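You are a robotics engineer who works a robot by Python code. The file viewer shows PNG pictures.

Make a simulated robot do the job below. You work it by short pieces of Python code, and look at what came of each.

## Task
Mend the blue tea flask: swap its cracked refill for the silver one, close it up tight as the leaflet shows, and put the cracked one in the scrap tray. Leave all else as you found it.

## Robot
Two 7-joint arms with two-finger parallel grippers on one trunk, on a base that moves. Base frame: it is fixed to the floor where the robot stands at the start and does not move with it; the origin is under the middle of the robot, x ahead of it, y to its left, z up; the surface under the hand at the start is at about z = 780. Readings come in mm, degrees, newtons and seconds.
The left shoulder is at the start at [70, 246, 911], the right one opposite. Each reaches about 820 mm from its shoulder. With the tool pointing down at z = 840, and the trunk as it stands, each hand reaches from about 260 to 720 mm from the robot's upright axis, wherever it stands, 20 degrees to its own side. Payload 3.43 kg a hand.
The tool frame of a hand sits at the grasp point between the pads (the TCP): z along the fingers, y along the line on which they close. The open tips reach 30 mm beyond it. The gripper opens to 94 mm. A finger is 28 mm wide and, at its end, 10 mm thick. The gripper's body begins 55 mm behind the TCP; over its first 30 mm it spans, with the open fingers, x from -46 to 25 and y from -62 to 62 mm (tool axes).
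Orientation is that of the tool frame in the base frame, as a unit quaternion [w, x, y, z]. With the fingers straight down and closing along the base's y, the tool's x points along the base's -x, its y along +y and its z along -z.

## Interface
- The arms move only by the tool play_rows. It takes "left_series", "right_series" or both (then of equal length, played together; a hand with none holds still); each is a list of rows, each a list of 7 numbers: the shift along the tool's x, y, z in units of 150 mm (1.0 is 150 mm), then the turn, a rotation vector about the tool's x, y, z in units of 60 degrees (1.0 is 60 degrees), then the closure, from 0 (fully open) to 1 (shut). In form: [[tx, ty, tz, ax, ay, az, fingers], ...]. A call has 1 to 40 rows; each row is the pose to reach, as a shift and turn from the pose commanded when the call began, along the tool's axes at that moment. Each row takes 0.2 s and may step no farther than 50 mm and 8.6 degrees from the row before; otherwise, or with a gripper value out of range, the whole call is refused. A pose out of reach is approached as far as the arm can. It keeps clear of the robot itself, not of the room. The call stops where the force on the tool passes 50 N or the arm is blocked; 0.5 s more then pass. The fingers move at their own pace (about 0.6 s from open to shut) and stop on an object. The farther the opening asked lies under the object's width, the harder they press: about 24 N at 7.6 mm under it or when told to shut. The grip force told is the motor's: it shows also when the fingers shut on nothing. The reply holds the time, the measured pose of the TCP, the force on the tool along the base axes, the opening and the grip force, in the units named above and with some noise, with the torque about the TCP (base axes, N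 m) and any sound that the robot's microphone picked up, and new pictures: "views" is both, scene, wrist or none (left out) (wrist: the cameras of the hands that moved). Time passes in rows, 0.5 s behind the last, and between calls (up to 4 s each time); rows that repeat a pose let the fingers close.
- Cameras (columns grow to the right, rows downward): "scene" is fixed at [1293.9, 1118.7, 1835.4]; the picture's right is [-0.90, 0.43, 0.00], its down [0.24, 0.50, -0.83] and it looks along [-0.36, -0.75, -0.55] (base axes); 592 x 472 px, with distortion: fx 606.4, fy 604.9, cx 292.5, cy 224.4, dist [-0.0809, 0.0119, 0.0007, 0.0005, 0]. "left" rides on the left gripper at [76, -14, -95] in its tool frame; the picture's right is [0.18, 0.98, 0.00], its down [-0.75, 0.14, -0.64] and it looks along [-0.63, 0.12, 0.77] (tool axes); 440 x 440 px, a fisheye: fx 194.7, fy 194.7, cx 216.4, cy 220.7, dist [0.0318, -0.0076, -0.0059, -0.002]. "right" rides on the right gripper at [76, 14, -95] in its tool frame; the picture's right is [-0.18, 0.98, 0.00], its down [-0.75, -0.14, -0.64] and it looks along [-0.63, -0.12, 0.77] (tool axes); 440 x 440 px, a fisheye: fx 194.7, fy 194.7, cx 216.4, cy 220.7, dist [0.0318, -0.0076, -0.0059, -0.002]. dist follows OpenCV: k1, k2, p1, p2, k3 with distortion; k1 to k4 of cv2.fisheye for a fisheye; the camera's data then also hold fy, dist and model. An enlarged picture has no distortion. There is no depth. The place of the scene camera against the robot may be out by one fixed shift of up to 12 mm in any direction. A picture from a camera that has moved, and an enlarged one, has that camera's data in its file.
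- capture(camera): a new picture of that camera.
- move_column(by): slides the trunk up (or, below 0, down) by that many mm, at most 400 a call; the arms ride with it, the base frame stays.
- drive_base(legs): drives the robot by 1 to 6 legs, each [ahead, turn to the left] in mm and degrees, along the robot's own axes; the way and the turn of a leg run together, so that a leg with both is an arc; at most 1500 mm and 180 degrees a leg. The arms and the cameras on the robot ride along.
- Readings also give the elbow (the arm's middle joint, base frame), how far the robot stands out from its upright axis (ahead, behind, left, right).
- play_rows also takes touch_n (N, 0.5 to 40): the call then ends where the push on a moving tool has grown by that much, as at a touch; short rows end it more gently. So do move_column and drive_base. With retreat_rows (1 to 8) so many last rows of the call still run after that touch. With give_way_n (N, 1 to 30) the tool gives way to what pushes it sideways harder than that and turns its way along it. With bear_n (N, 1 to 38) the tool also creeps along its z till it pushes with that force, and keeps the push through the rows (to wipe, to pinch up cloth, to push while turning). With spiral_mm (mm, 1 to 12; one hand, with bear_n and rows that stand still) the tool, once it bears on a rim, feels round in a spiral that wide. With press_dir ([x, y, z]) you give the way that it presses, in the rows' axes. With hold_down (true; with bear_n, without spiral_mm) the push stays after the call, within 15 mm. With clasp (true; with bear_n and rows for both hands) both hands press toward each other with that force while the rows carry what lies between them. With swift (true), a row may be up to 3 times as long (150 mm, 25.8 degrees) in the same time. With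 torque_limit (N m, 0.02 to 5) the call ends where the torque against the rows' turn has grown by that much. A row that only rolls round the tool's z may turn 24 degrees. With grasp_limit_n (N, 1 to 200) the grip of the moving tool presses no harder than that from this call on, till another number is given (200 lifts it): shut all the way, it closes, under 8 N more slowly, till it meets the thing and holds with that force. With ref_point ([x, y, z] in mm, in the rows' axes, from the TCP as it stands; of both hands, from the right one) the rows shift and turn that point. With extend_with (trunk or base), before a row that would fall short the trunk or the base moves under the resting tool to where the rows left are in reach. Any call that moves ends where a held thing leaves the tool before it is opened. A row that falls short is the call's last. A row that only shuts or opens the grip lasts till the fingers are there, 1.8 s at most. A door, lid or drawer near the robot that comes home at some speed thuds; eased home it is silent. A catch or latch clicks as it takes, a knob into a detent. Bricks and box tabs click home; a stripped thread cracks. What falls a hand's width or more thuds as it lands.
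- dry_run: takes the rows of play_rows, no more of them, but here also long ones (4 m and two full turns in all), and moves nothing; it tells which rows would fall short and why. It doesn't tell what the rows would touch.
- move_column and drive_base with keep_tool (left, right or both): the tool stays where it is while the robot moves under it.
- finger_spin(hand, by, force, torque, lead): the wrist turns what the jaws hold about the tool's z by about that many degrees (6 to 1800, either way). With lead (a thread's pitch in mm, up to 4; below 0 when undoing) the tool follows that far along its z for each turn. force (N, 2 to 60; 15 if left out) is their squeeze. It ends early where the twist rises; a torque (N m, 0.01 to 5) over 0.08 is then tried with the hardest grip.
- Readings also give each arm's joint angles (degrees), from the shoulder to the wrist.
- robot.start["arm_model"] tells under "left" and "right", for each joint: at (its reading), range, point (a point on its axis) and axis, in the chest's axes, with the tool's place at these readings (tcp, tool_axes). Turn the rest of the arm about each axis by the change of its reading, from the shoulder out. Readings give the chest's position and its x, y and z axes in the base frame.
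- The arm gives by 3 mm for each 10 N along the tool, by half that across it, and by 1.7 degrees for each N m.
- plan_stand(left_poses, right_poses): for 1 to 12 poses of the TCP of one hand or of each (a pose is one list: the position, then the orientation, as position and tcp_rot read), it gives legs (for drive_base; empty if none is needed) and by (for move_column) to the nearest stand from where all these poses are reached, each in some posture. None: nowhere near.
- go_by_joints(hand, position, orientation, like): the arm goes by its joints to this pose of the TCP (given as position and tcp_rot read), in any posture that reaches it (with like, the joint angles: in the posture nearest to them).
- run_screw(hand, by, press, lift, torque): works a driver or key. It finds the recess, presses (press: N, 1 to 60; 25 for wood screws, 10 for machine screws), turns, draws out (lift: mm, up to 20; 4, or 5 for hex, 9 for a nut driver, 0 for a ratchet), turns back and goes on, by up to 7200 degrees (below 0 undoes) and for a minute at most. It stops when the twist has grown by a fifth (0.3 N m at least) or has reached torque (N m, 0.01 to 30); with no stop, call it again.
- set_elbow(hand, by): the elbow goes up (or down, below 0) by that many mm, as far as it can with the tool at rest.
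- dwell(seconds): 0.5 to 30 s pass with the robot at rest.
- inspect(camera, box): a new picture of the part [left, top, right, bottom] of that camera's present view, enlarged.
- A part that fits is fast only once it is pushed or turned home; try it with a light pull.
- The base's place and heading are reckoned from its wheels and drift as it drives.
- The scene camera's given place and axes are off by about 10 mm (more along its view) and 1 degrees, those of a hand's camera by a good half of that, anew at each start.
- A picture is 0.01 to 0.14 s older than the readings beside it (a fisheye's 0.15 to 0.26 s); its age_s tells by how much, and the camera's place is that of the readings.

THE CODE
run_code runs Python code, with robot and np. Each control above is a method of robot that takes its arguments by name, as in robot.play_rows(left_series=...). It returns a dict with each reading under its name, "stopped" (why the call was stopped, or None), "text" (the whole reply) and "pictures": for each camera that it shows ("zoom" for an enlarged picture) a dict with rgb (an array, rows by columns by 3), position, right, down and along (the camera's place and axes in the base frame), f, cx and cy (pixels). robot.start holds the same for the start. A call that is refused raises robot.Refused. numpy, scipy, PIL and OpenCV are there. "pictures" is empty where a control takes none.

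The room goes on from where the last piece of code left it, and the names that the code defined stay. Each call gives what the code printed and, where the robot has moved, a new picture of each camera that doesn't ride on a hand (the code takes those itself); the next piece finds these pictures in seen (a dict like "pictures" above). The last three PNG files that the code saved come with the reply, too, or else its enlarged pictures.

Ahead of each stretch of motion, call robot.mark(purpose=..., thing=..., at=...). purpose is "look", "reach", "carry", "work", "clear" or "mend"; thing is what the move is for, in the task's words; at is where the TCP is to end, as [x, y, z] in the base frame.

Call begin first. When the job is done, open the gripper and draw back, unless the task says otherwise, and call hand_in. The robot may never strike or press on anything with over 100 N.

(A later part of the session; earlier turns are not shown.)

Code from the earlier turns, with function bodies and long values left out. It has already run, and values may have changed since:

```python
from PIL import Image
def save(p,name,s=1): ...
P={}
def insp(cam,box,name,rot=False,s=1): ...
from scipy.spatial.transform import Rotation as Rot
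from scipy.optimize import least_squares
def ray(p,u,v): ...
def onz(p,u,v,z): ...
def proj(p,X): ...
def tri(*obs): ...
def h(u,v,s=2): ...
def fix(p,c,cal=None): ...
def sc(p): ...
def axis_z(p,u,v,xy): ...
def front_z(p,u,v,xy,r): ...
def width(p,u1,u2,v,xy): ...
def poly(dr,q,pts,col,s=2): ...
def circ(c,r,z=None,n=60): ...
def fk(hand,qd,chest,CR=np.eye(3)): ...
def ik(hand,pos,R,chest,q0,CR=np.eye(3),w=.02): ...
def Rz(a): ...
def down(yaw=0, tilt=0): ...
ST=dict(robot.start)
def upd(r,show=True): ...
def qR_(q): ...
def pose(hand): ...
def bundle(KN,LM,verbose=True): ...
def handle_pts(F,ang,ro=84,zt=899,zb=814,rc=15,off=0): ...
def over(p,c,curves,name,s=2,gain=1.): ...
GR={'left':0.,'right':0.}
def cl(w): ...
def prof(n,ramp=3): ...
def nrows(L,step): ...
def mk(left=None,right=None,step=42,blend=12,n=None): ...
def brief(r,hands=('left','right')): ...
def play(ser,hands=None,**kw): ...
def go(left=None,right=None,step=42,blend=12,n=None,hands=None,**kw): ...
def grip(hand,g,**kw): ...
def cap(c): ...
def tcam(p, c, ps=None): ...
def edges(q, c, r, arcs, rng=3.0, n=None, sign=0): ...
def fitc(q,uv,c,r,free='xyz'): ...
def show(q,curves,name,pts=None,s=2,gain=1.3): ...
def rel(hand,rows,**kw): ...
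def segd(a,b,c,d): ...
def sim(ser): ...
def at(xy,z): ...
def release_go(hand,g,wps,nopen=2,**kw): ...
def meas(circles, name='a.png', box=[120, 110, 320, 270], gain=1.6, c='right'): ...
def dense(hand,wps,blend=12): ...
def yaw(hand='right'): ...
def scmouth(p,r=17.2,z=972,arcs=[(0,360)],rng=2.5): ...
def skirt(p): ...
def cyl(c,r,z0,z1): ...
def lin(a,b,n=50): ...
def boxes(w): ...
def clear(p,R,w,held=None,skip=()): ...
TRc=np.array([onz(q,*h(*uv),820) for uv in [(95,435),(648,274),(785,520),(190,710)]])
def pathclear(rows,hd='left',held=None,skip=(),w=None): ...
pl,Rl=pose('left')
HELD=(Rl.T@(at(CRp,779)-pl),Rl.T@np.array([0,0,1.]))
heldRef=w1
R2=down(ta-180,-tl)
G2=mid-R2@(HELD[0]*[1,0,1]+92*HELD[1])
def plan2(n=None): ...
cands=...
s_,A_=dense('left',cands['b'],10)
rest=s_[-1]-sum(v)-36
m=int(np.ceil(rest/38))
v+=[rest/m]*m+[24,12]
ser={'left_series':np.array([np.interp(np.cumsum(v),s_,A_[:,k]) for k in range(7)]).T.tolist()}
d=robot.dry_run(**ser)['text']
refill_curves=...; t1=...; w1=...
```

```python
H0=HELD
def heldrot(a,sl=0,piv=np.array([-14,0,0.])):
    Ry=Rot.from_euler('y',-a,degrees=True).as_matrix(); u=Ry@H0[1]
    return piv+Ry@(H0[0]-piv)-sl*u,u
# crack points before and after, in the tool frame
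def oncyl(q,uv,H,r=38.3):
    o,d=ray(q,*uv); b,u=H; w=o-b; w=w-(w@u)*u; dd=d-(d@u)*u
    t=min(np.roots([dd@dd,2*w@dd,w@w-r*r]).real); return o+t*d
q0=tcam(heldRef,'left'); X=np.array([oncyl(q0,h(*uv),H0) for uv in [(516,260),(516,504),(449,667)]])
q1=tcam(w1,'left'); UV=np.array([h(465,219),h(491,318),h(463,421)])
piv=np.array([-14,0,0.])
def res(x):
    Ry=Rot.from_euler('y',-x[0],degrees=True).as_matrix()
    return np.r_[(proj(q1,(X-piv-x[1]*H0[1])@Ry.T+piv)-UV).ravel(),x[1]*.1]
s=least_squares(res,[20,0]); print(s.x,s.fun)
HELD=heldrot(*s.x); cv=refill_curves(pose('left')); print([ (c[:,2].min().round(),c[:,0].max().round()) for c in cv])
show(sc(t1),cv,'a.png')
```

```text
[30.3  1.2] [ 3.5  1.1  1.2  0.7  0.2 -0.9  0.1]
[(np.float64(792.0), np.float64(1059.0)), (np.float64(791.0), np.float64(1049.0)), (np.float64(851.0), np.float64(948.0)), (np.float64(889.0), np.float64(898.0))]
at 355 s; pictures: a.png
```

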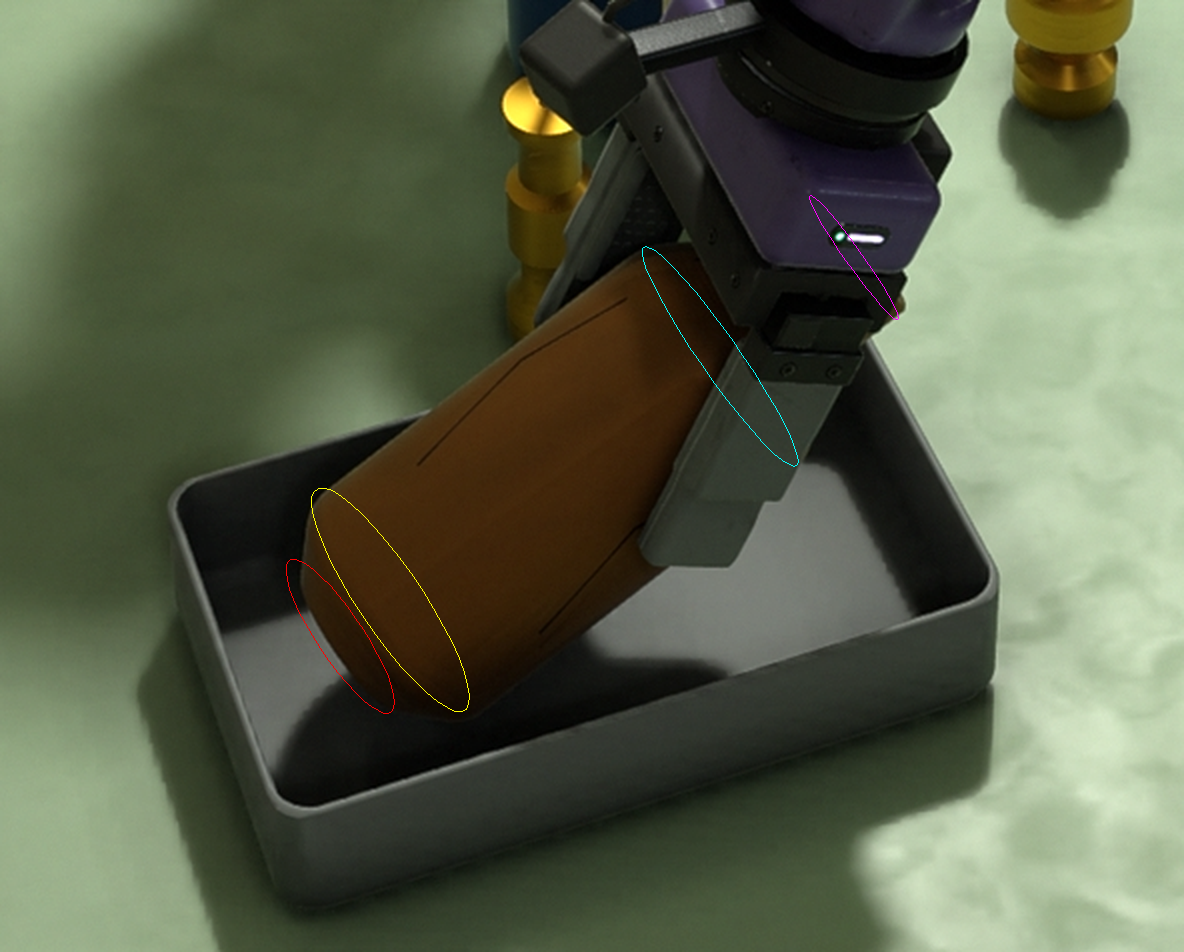

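```python
pl,Rl=pose('left'); g=GR['left']
r=rel('left',[list(Rl.T@np.array([1.*z/66,-.7*z/66,-z]))+[0,0,0,g] for z in [3,7,11,15,20,25,30,35,40,45,50,54,57,59,61,63,65,67]],touch_n=5)
HELD=H0
t1=insp('scene',[170,320,330,450],'a.png'); show(sc(t1),refill_curves(pose('left'))+[np.r_[TRc,TRc[:1]]],'a.png')
w1=cap('left'); show(tcam(w1,'left',pose('left')),refill_curves(pose('left')),'b.png')
```

```text
t: 359.1 | left_position: [944.7, 303.6, 828.6] | left_tcp_rot: [0.005, 0.975, -0.02, 0.219] | left_contact_force: [0.2, 0.4, 0.1] | left_ft_torque: [-0.02, 0.03, 0.01] | left_opening: 80.1 | left_grasp_force: 23.5 | left_joint angles: [98.5, 45.8, 44.3, 88.3, -98.1, -37.9, -115.0] | left_elbow: [636.1, 439.2, 1206.3] | left joints allow a turn about the tool's z of: [60.0, -290.0] | stopped in row 15 (left hand): the force on the tool changed by as much as was asked; the commanded pose now lies on the row's line, as far along as the tool got
at 359 s; pictures: scene, a.png, b.png
```

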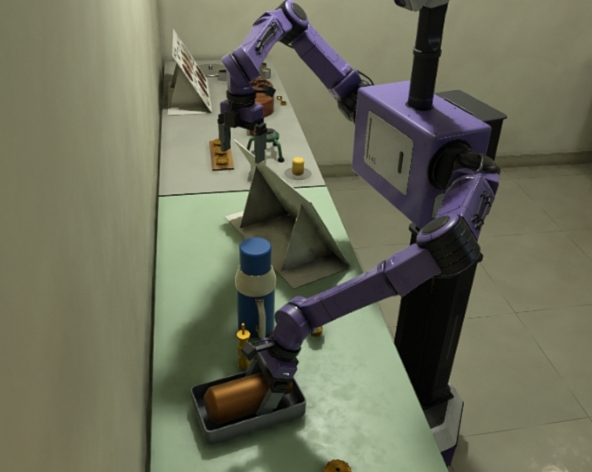

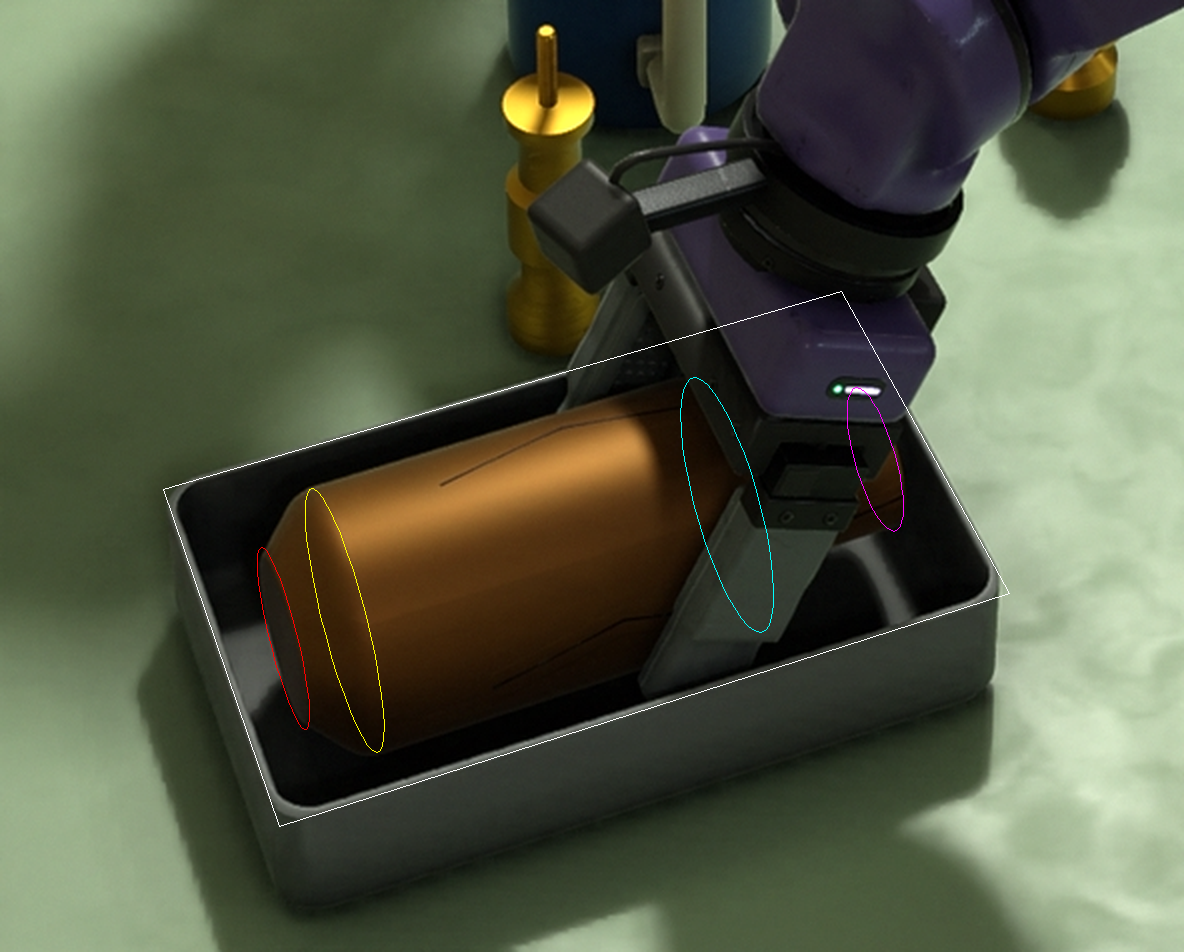

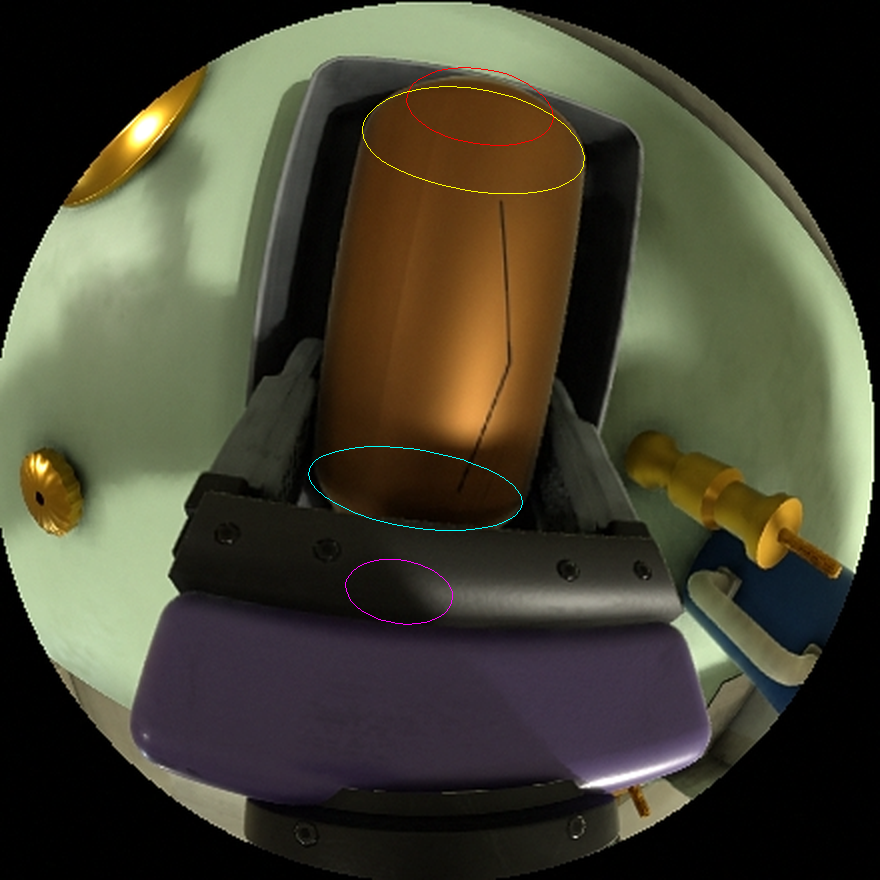

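```python
pl,Rl=pose('left')
robot.mark(purpose='clear',thing='cracked refill in the scrap tray',at=[820,305,1090])
r=release_go('left',cl(88),[(pl-75*Rl[:,2]+[0,0,10],None,None),([820,305,1090],None,0.)],nopen=2,step=32)
r=upd(robot.dwell(seconds=1),False); brief(r)
E=cap('scene')
a=np.asarray(P['scene']['rgb']).astype(np.uint8); b=np.asarray(E['rgb']).astype(np.uint8)
Image.fromarray(np.hstack([a[120:,140:400],b[120:,140:400]])).resize((1300,880),Image.LANCZOS).save('a.png')
t1=insp('scene',[170,225,380,450],'b.png',s=2)
save(cap('left'),'c.png',2)
```

```text
t: 362.6 | left_position: [819.7, 303.0, 1091.6] | left_tcp_rot: [0.002, 0.976, -0.021, 0.217] | left_contact_force: [-0.2, -0.4, -0.5] | left_ft_torque: [0.01, 0.0, -0.02] | left_opening: 94.0 | left_grasp_force: 0.1 | left_joint angles: [145.5, 76.6, 43.8, 127.2, -69.1, -86.0, -108.6] | left_elbow: [487.8, 527.5, 1256.1] | left joints allow a turn about the tool's z of: [60.0, -280.0]
t: 363.6 | left_position: [820.1, 303.1, 1091.6] | left_tcp_rot: [0.002, 0.976, -0.02, 0.217] | left_contact_force: [0.0, 0.0, -0.1] | left_mean force: [0.11, 0.16, -0.04] | left_ft_torque: [0.05, 0.0, -0.01] | left_opening: 94.0 | left_grasp_force: 0.1 | left_joint angles: [145.5, 76.5, 43.8, 127.1, -69.0, -86.0, -108.6] | left_elbow: [484.5, 526.3, 1257.0] | right_position: [811.1, -121.5, 1190.0] | right_tcp_rot: [0.002, -0.263, 0.965, 0.001] | right_contact_force: [0.0, 0.3, 0.4] | right_mean force: [-0.08, 0.01, -0.15] | right_ft_torque: [0.0, -0.01, 0.02] | right_opening: 94.0 | right_grasp_force: 0.0 | right_joint angles: [144.7, 29.7, 53.8, 98.9, -14.8, -99.3, 50.5] | right_elbow: [581.1, -369.3, 1401.3]
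at 364 s; pictures: scene, a.png, b.png, c.png
```

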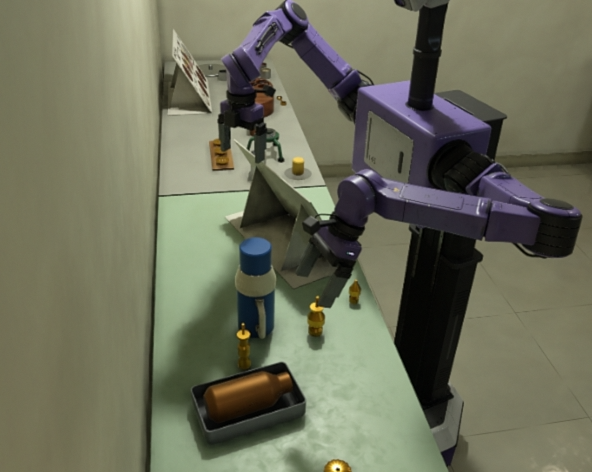

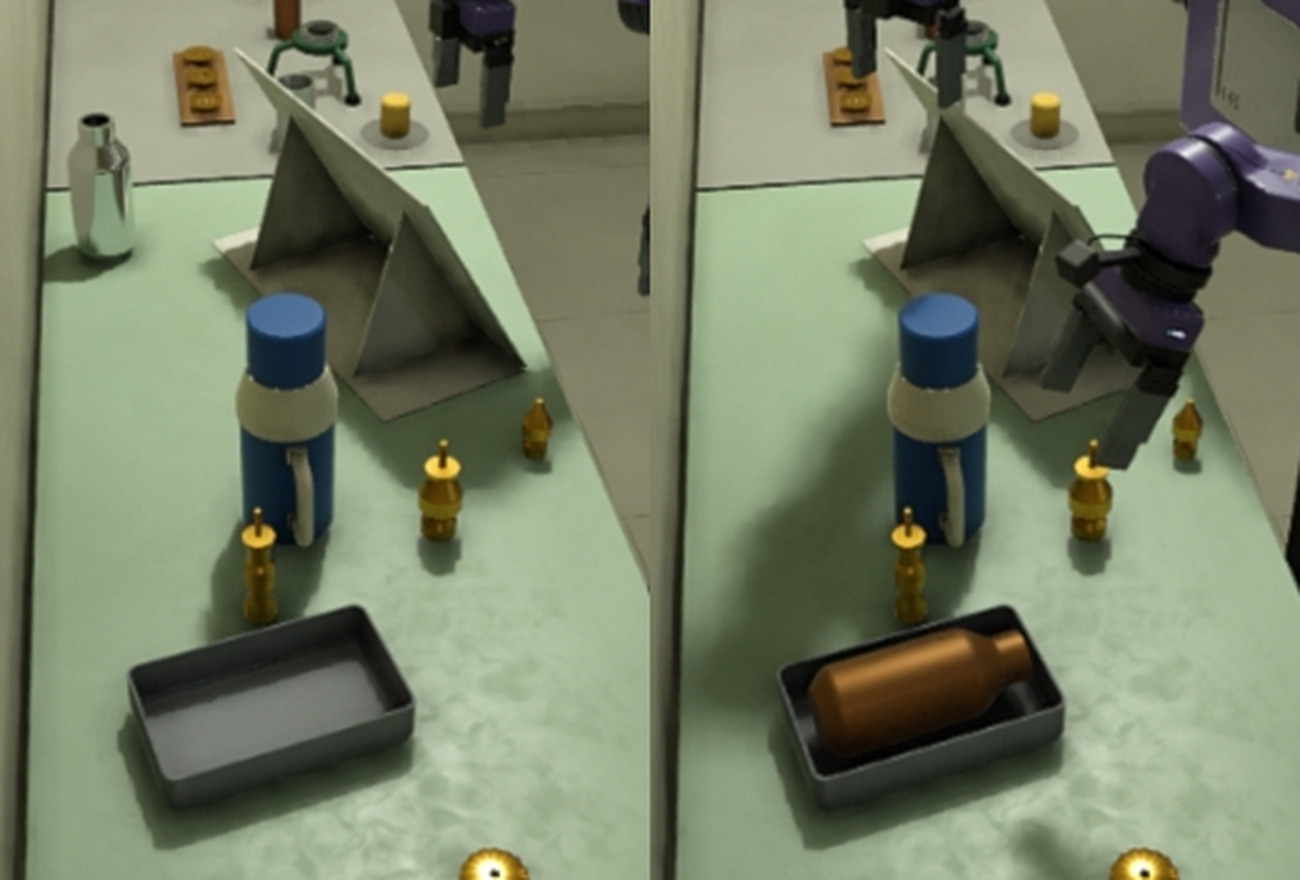

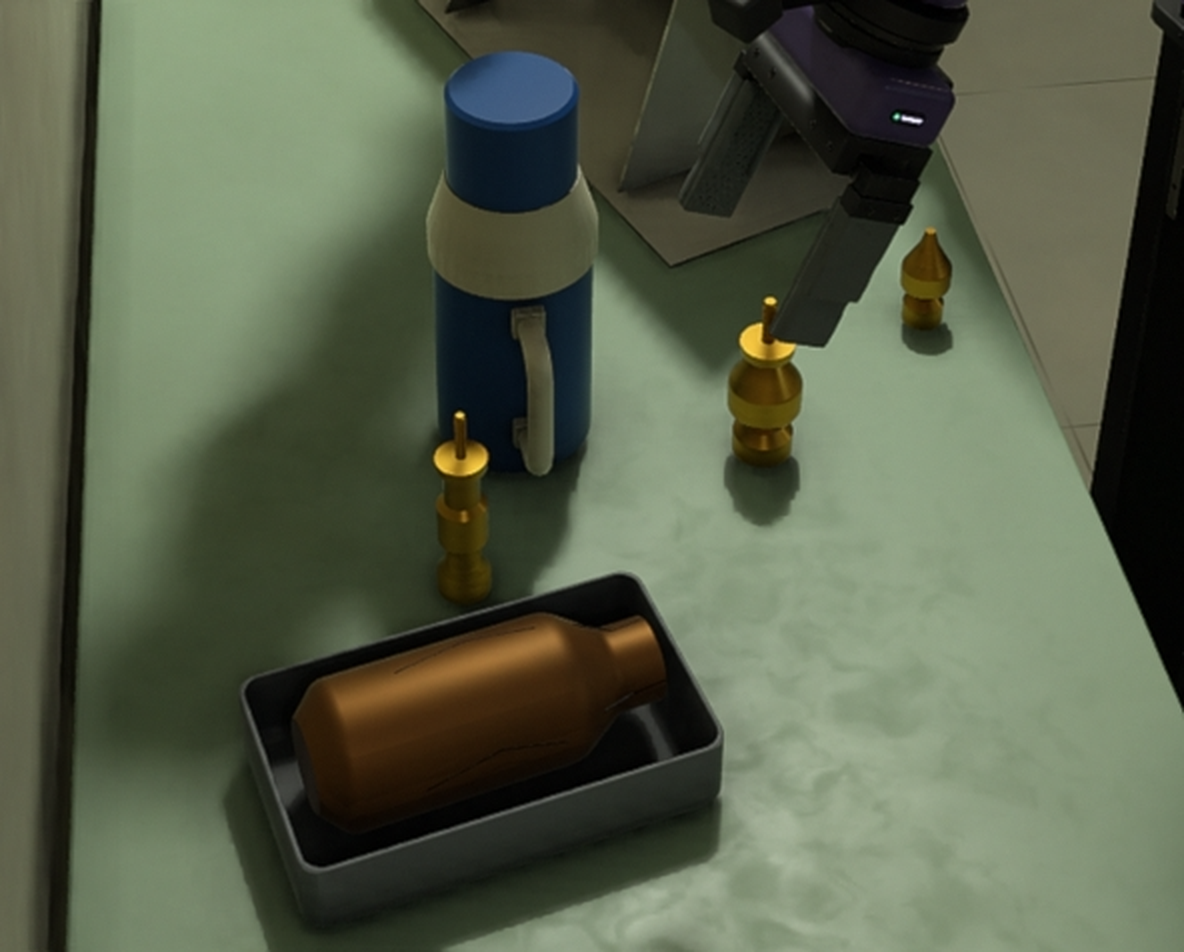

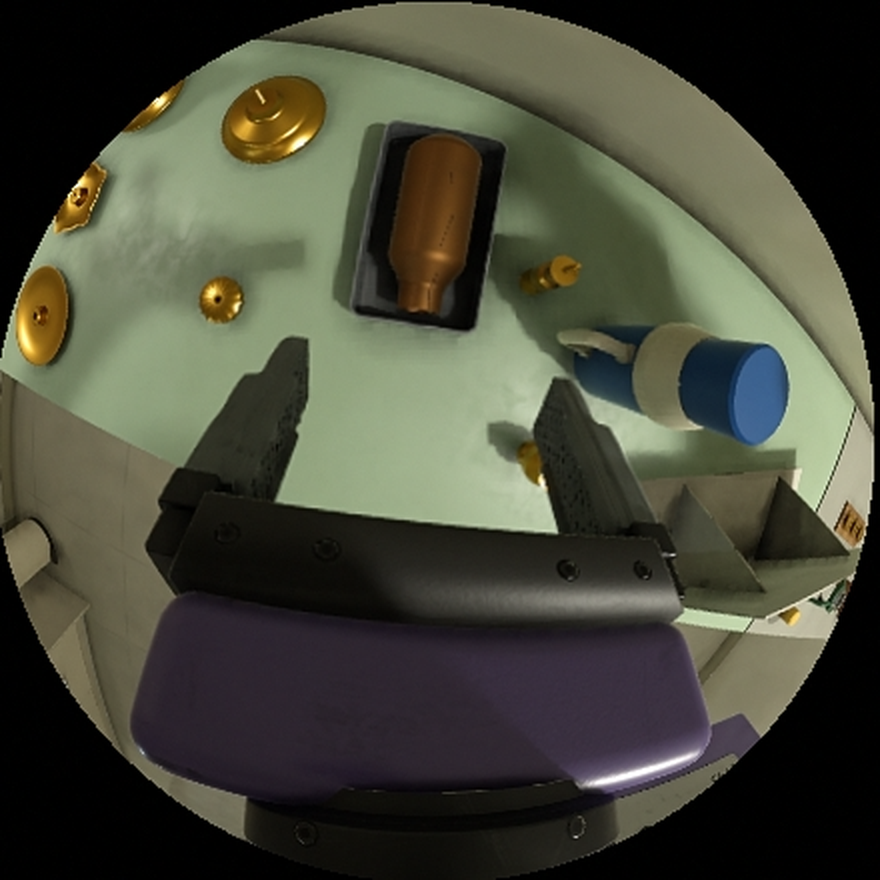

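Request:
hand_in()

```text
Handed in.
```

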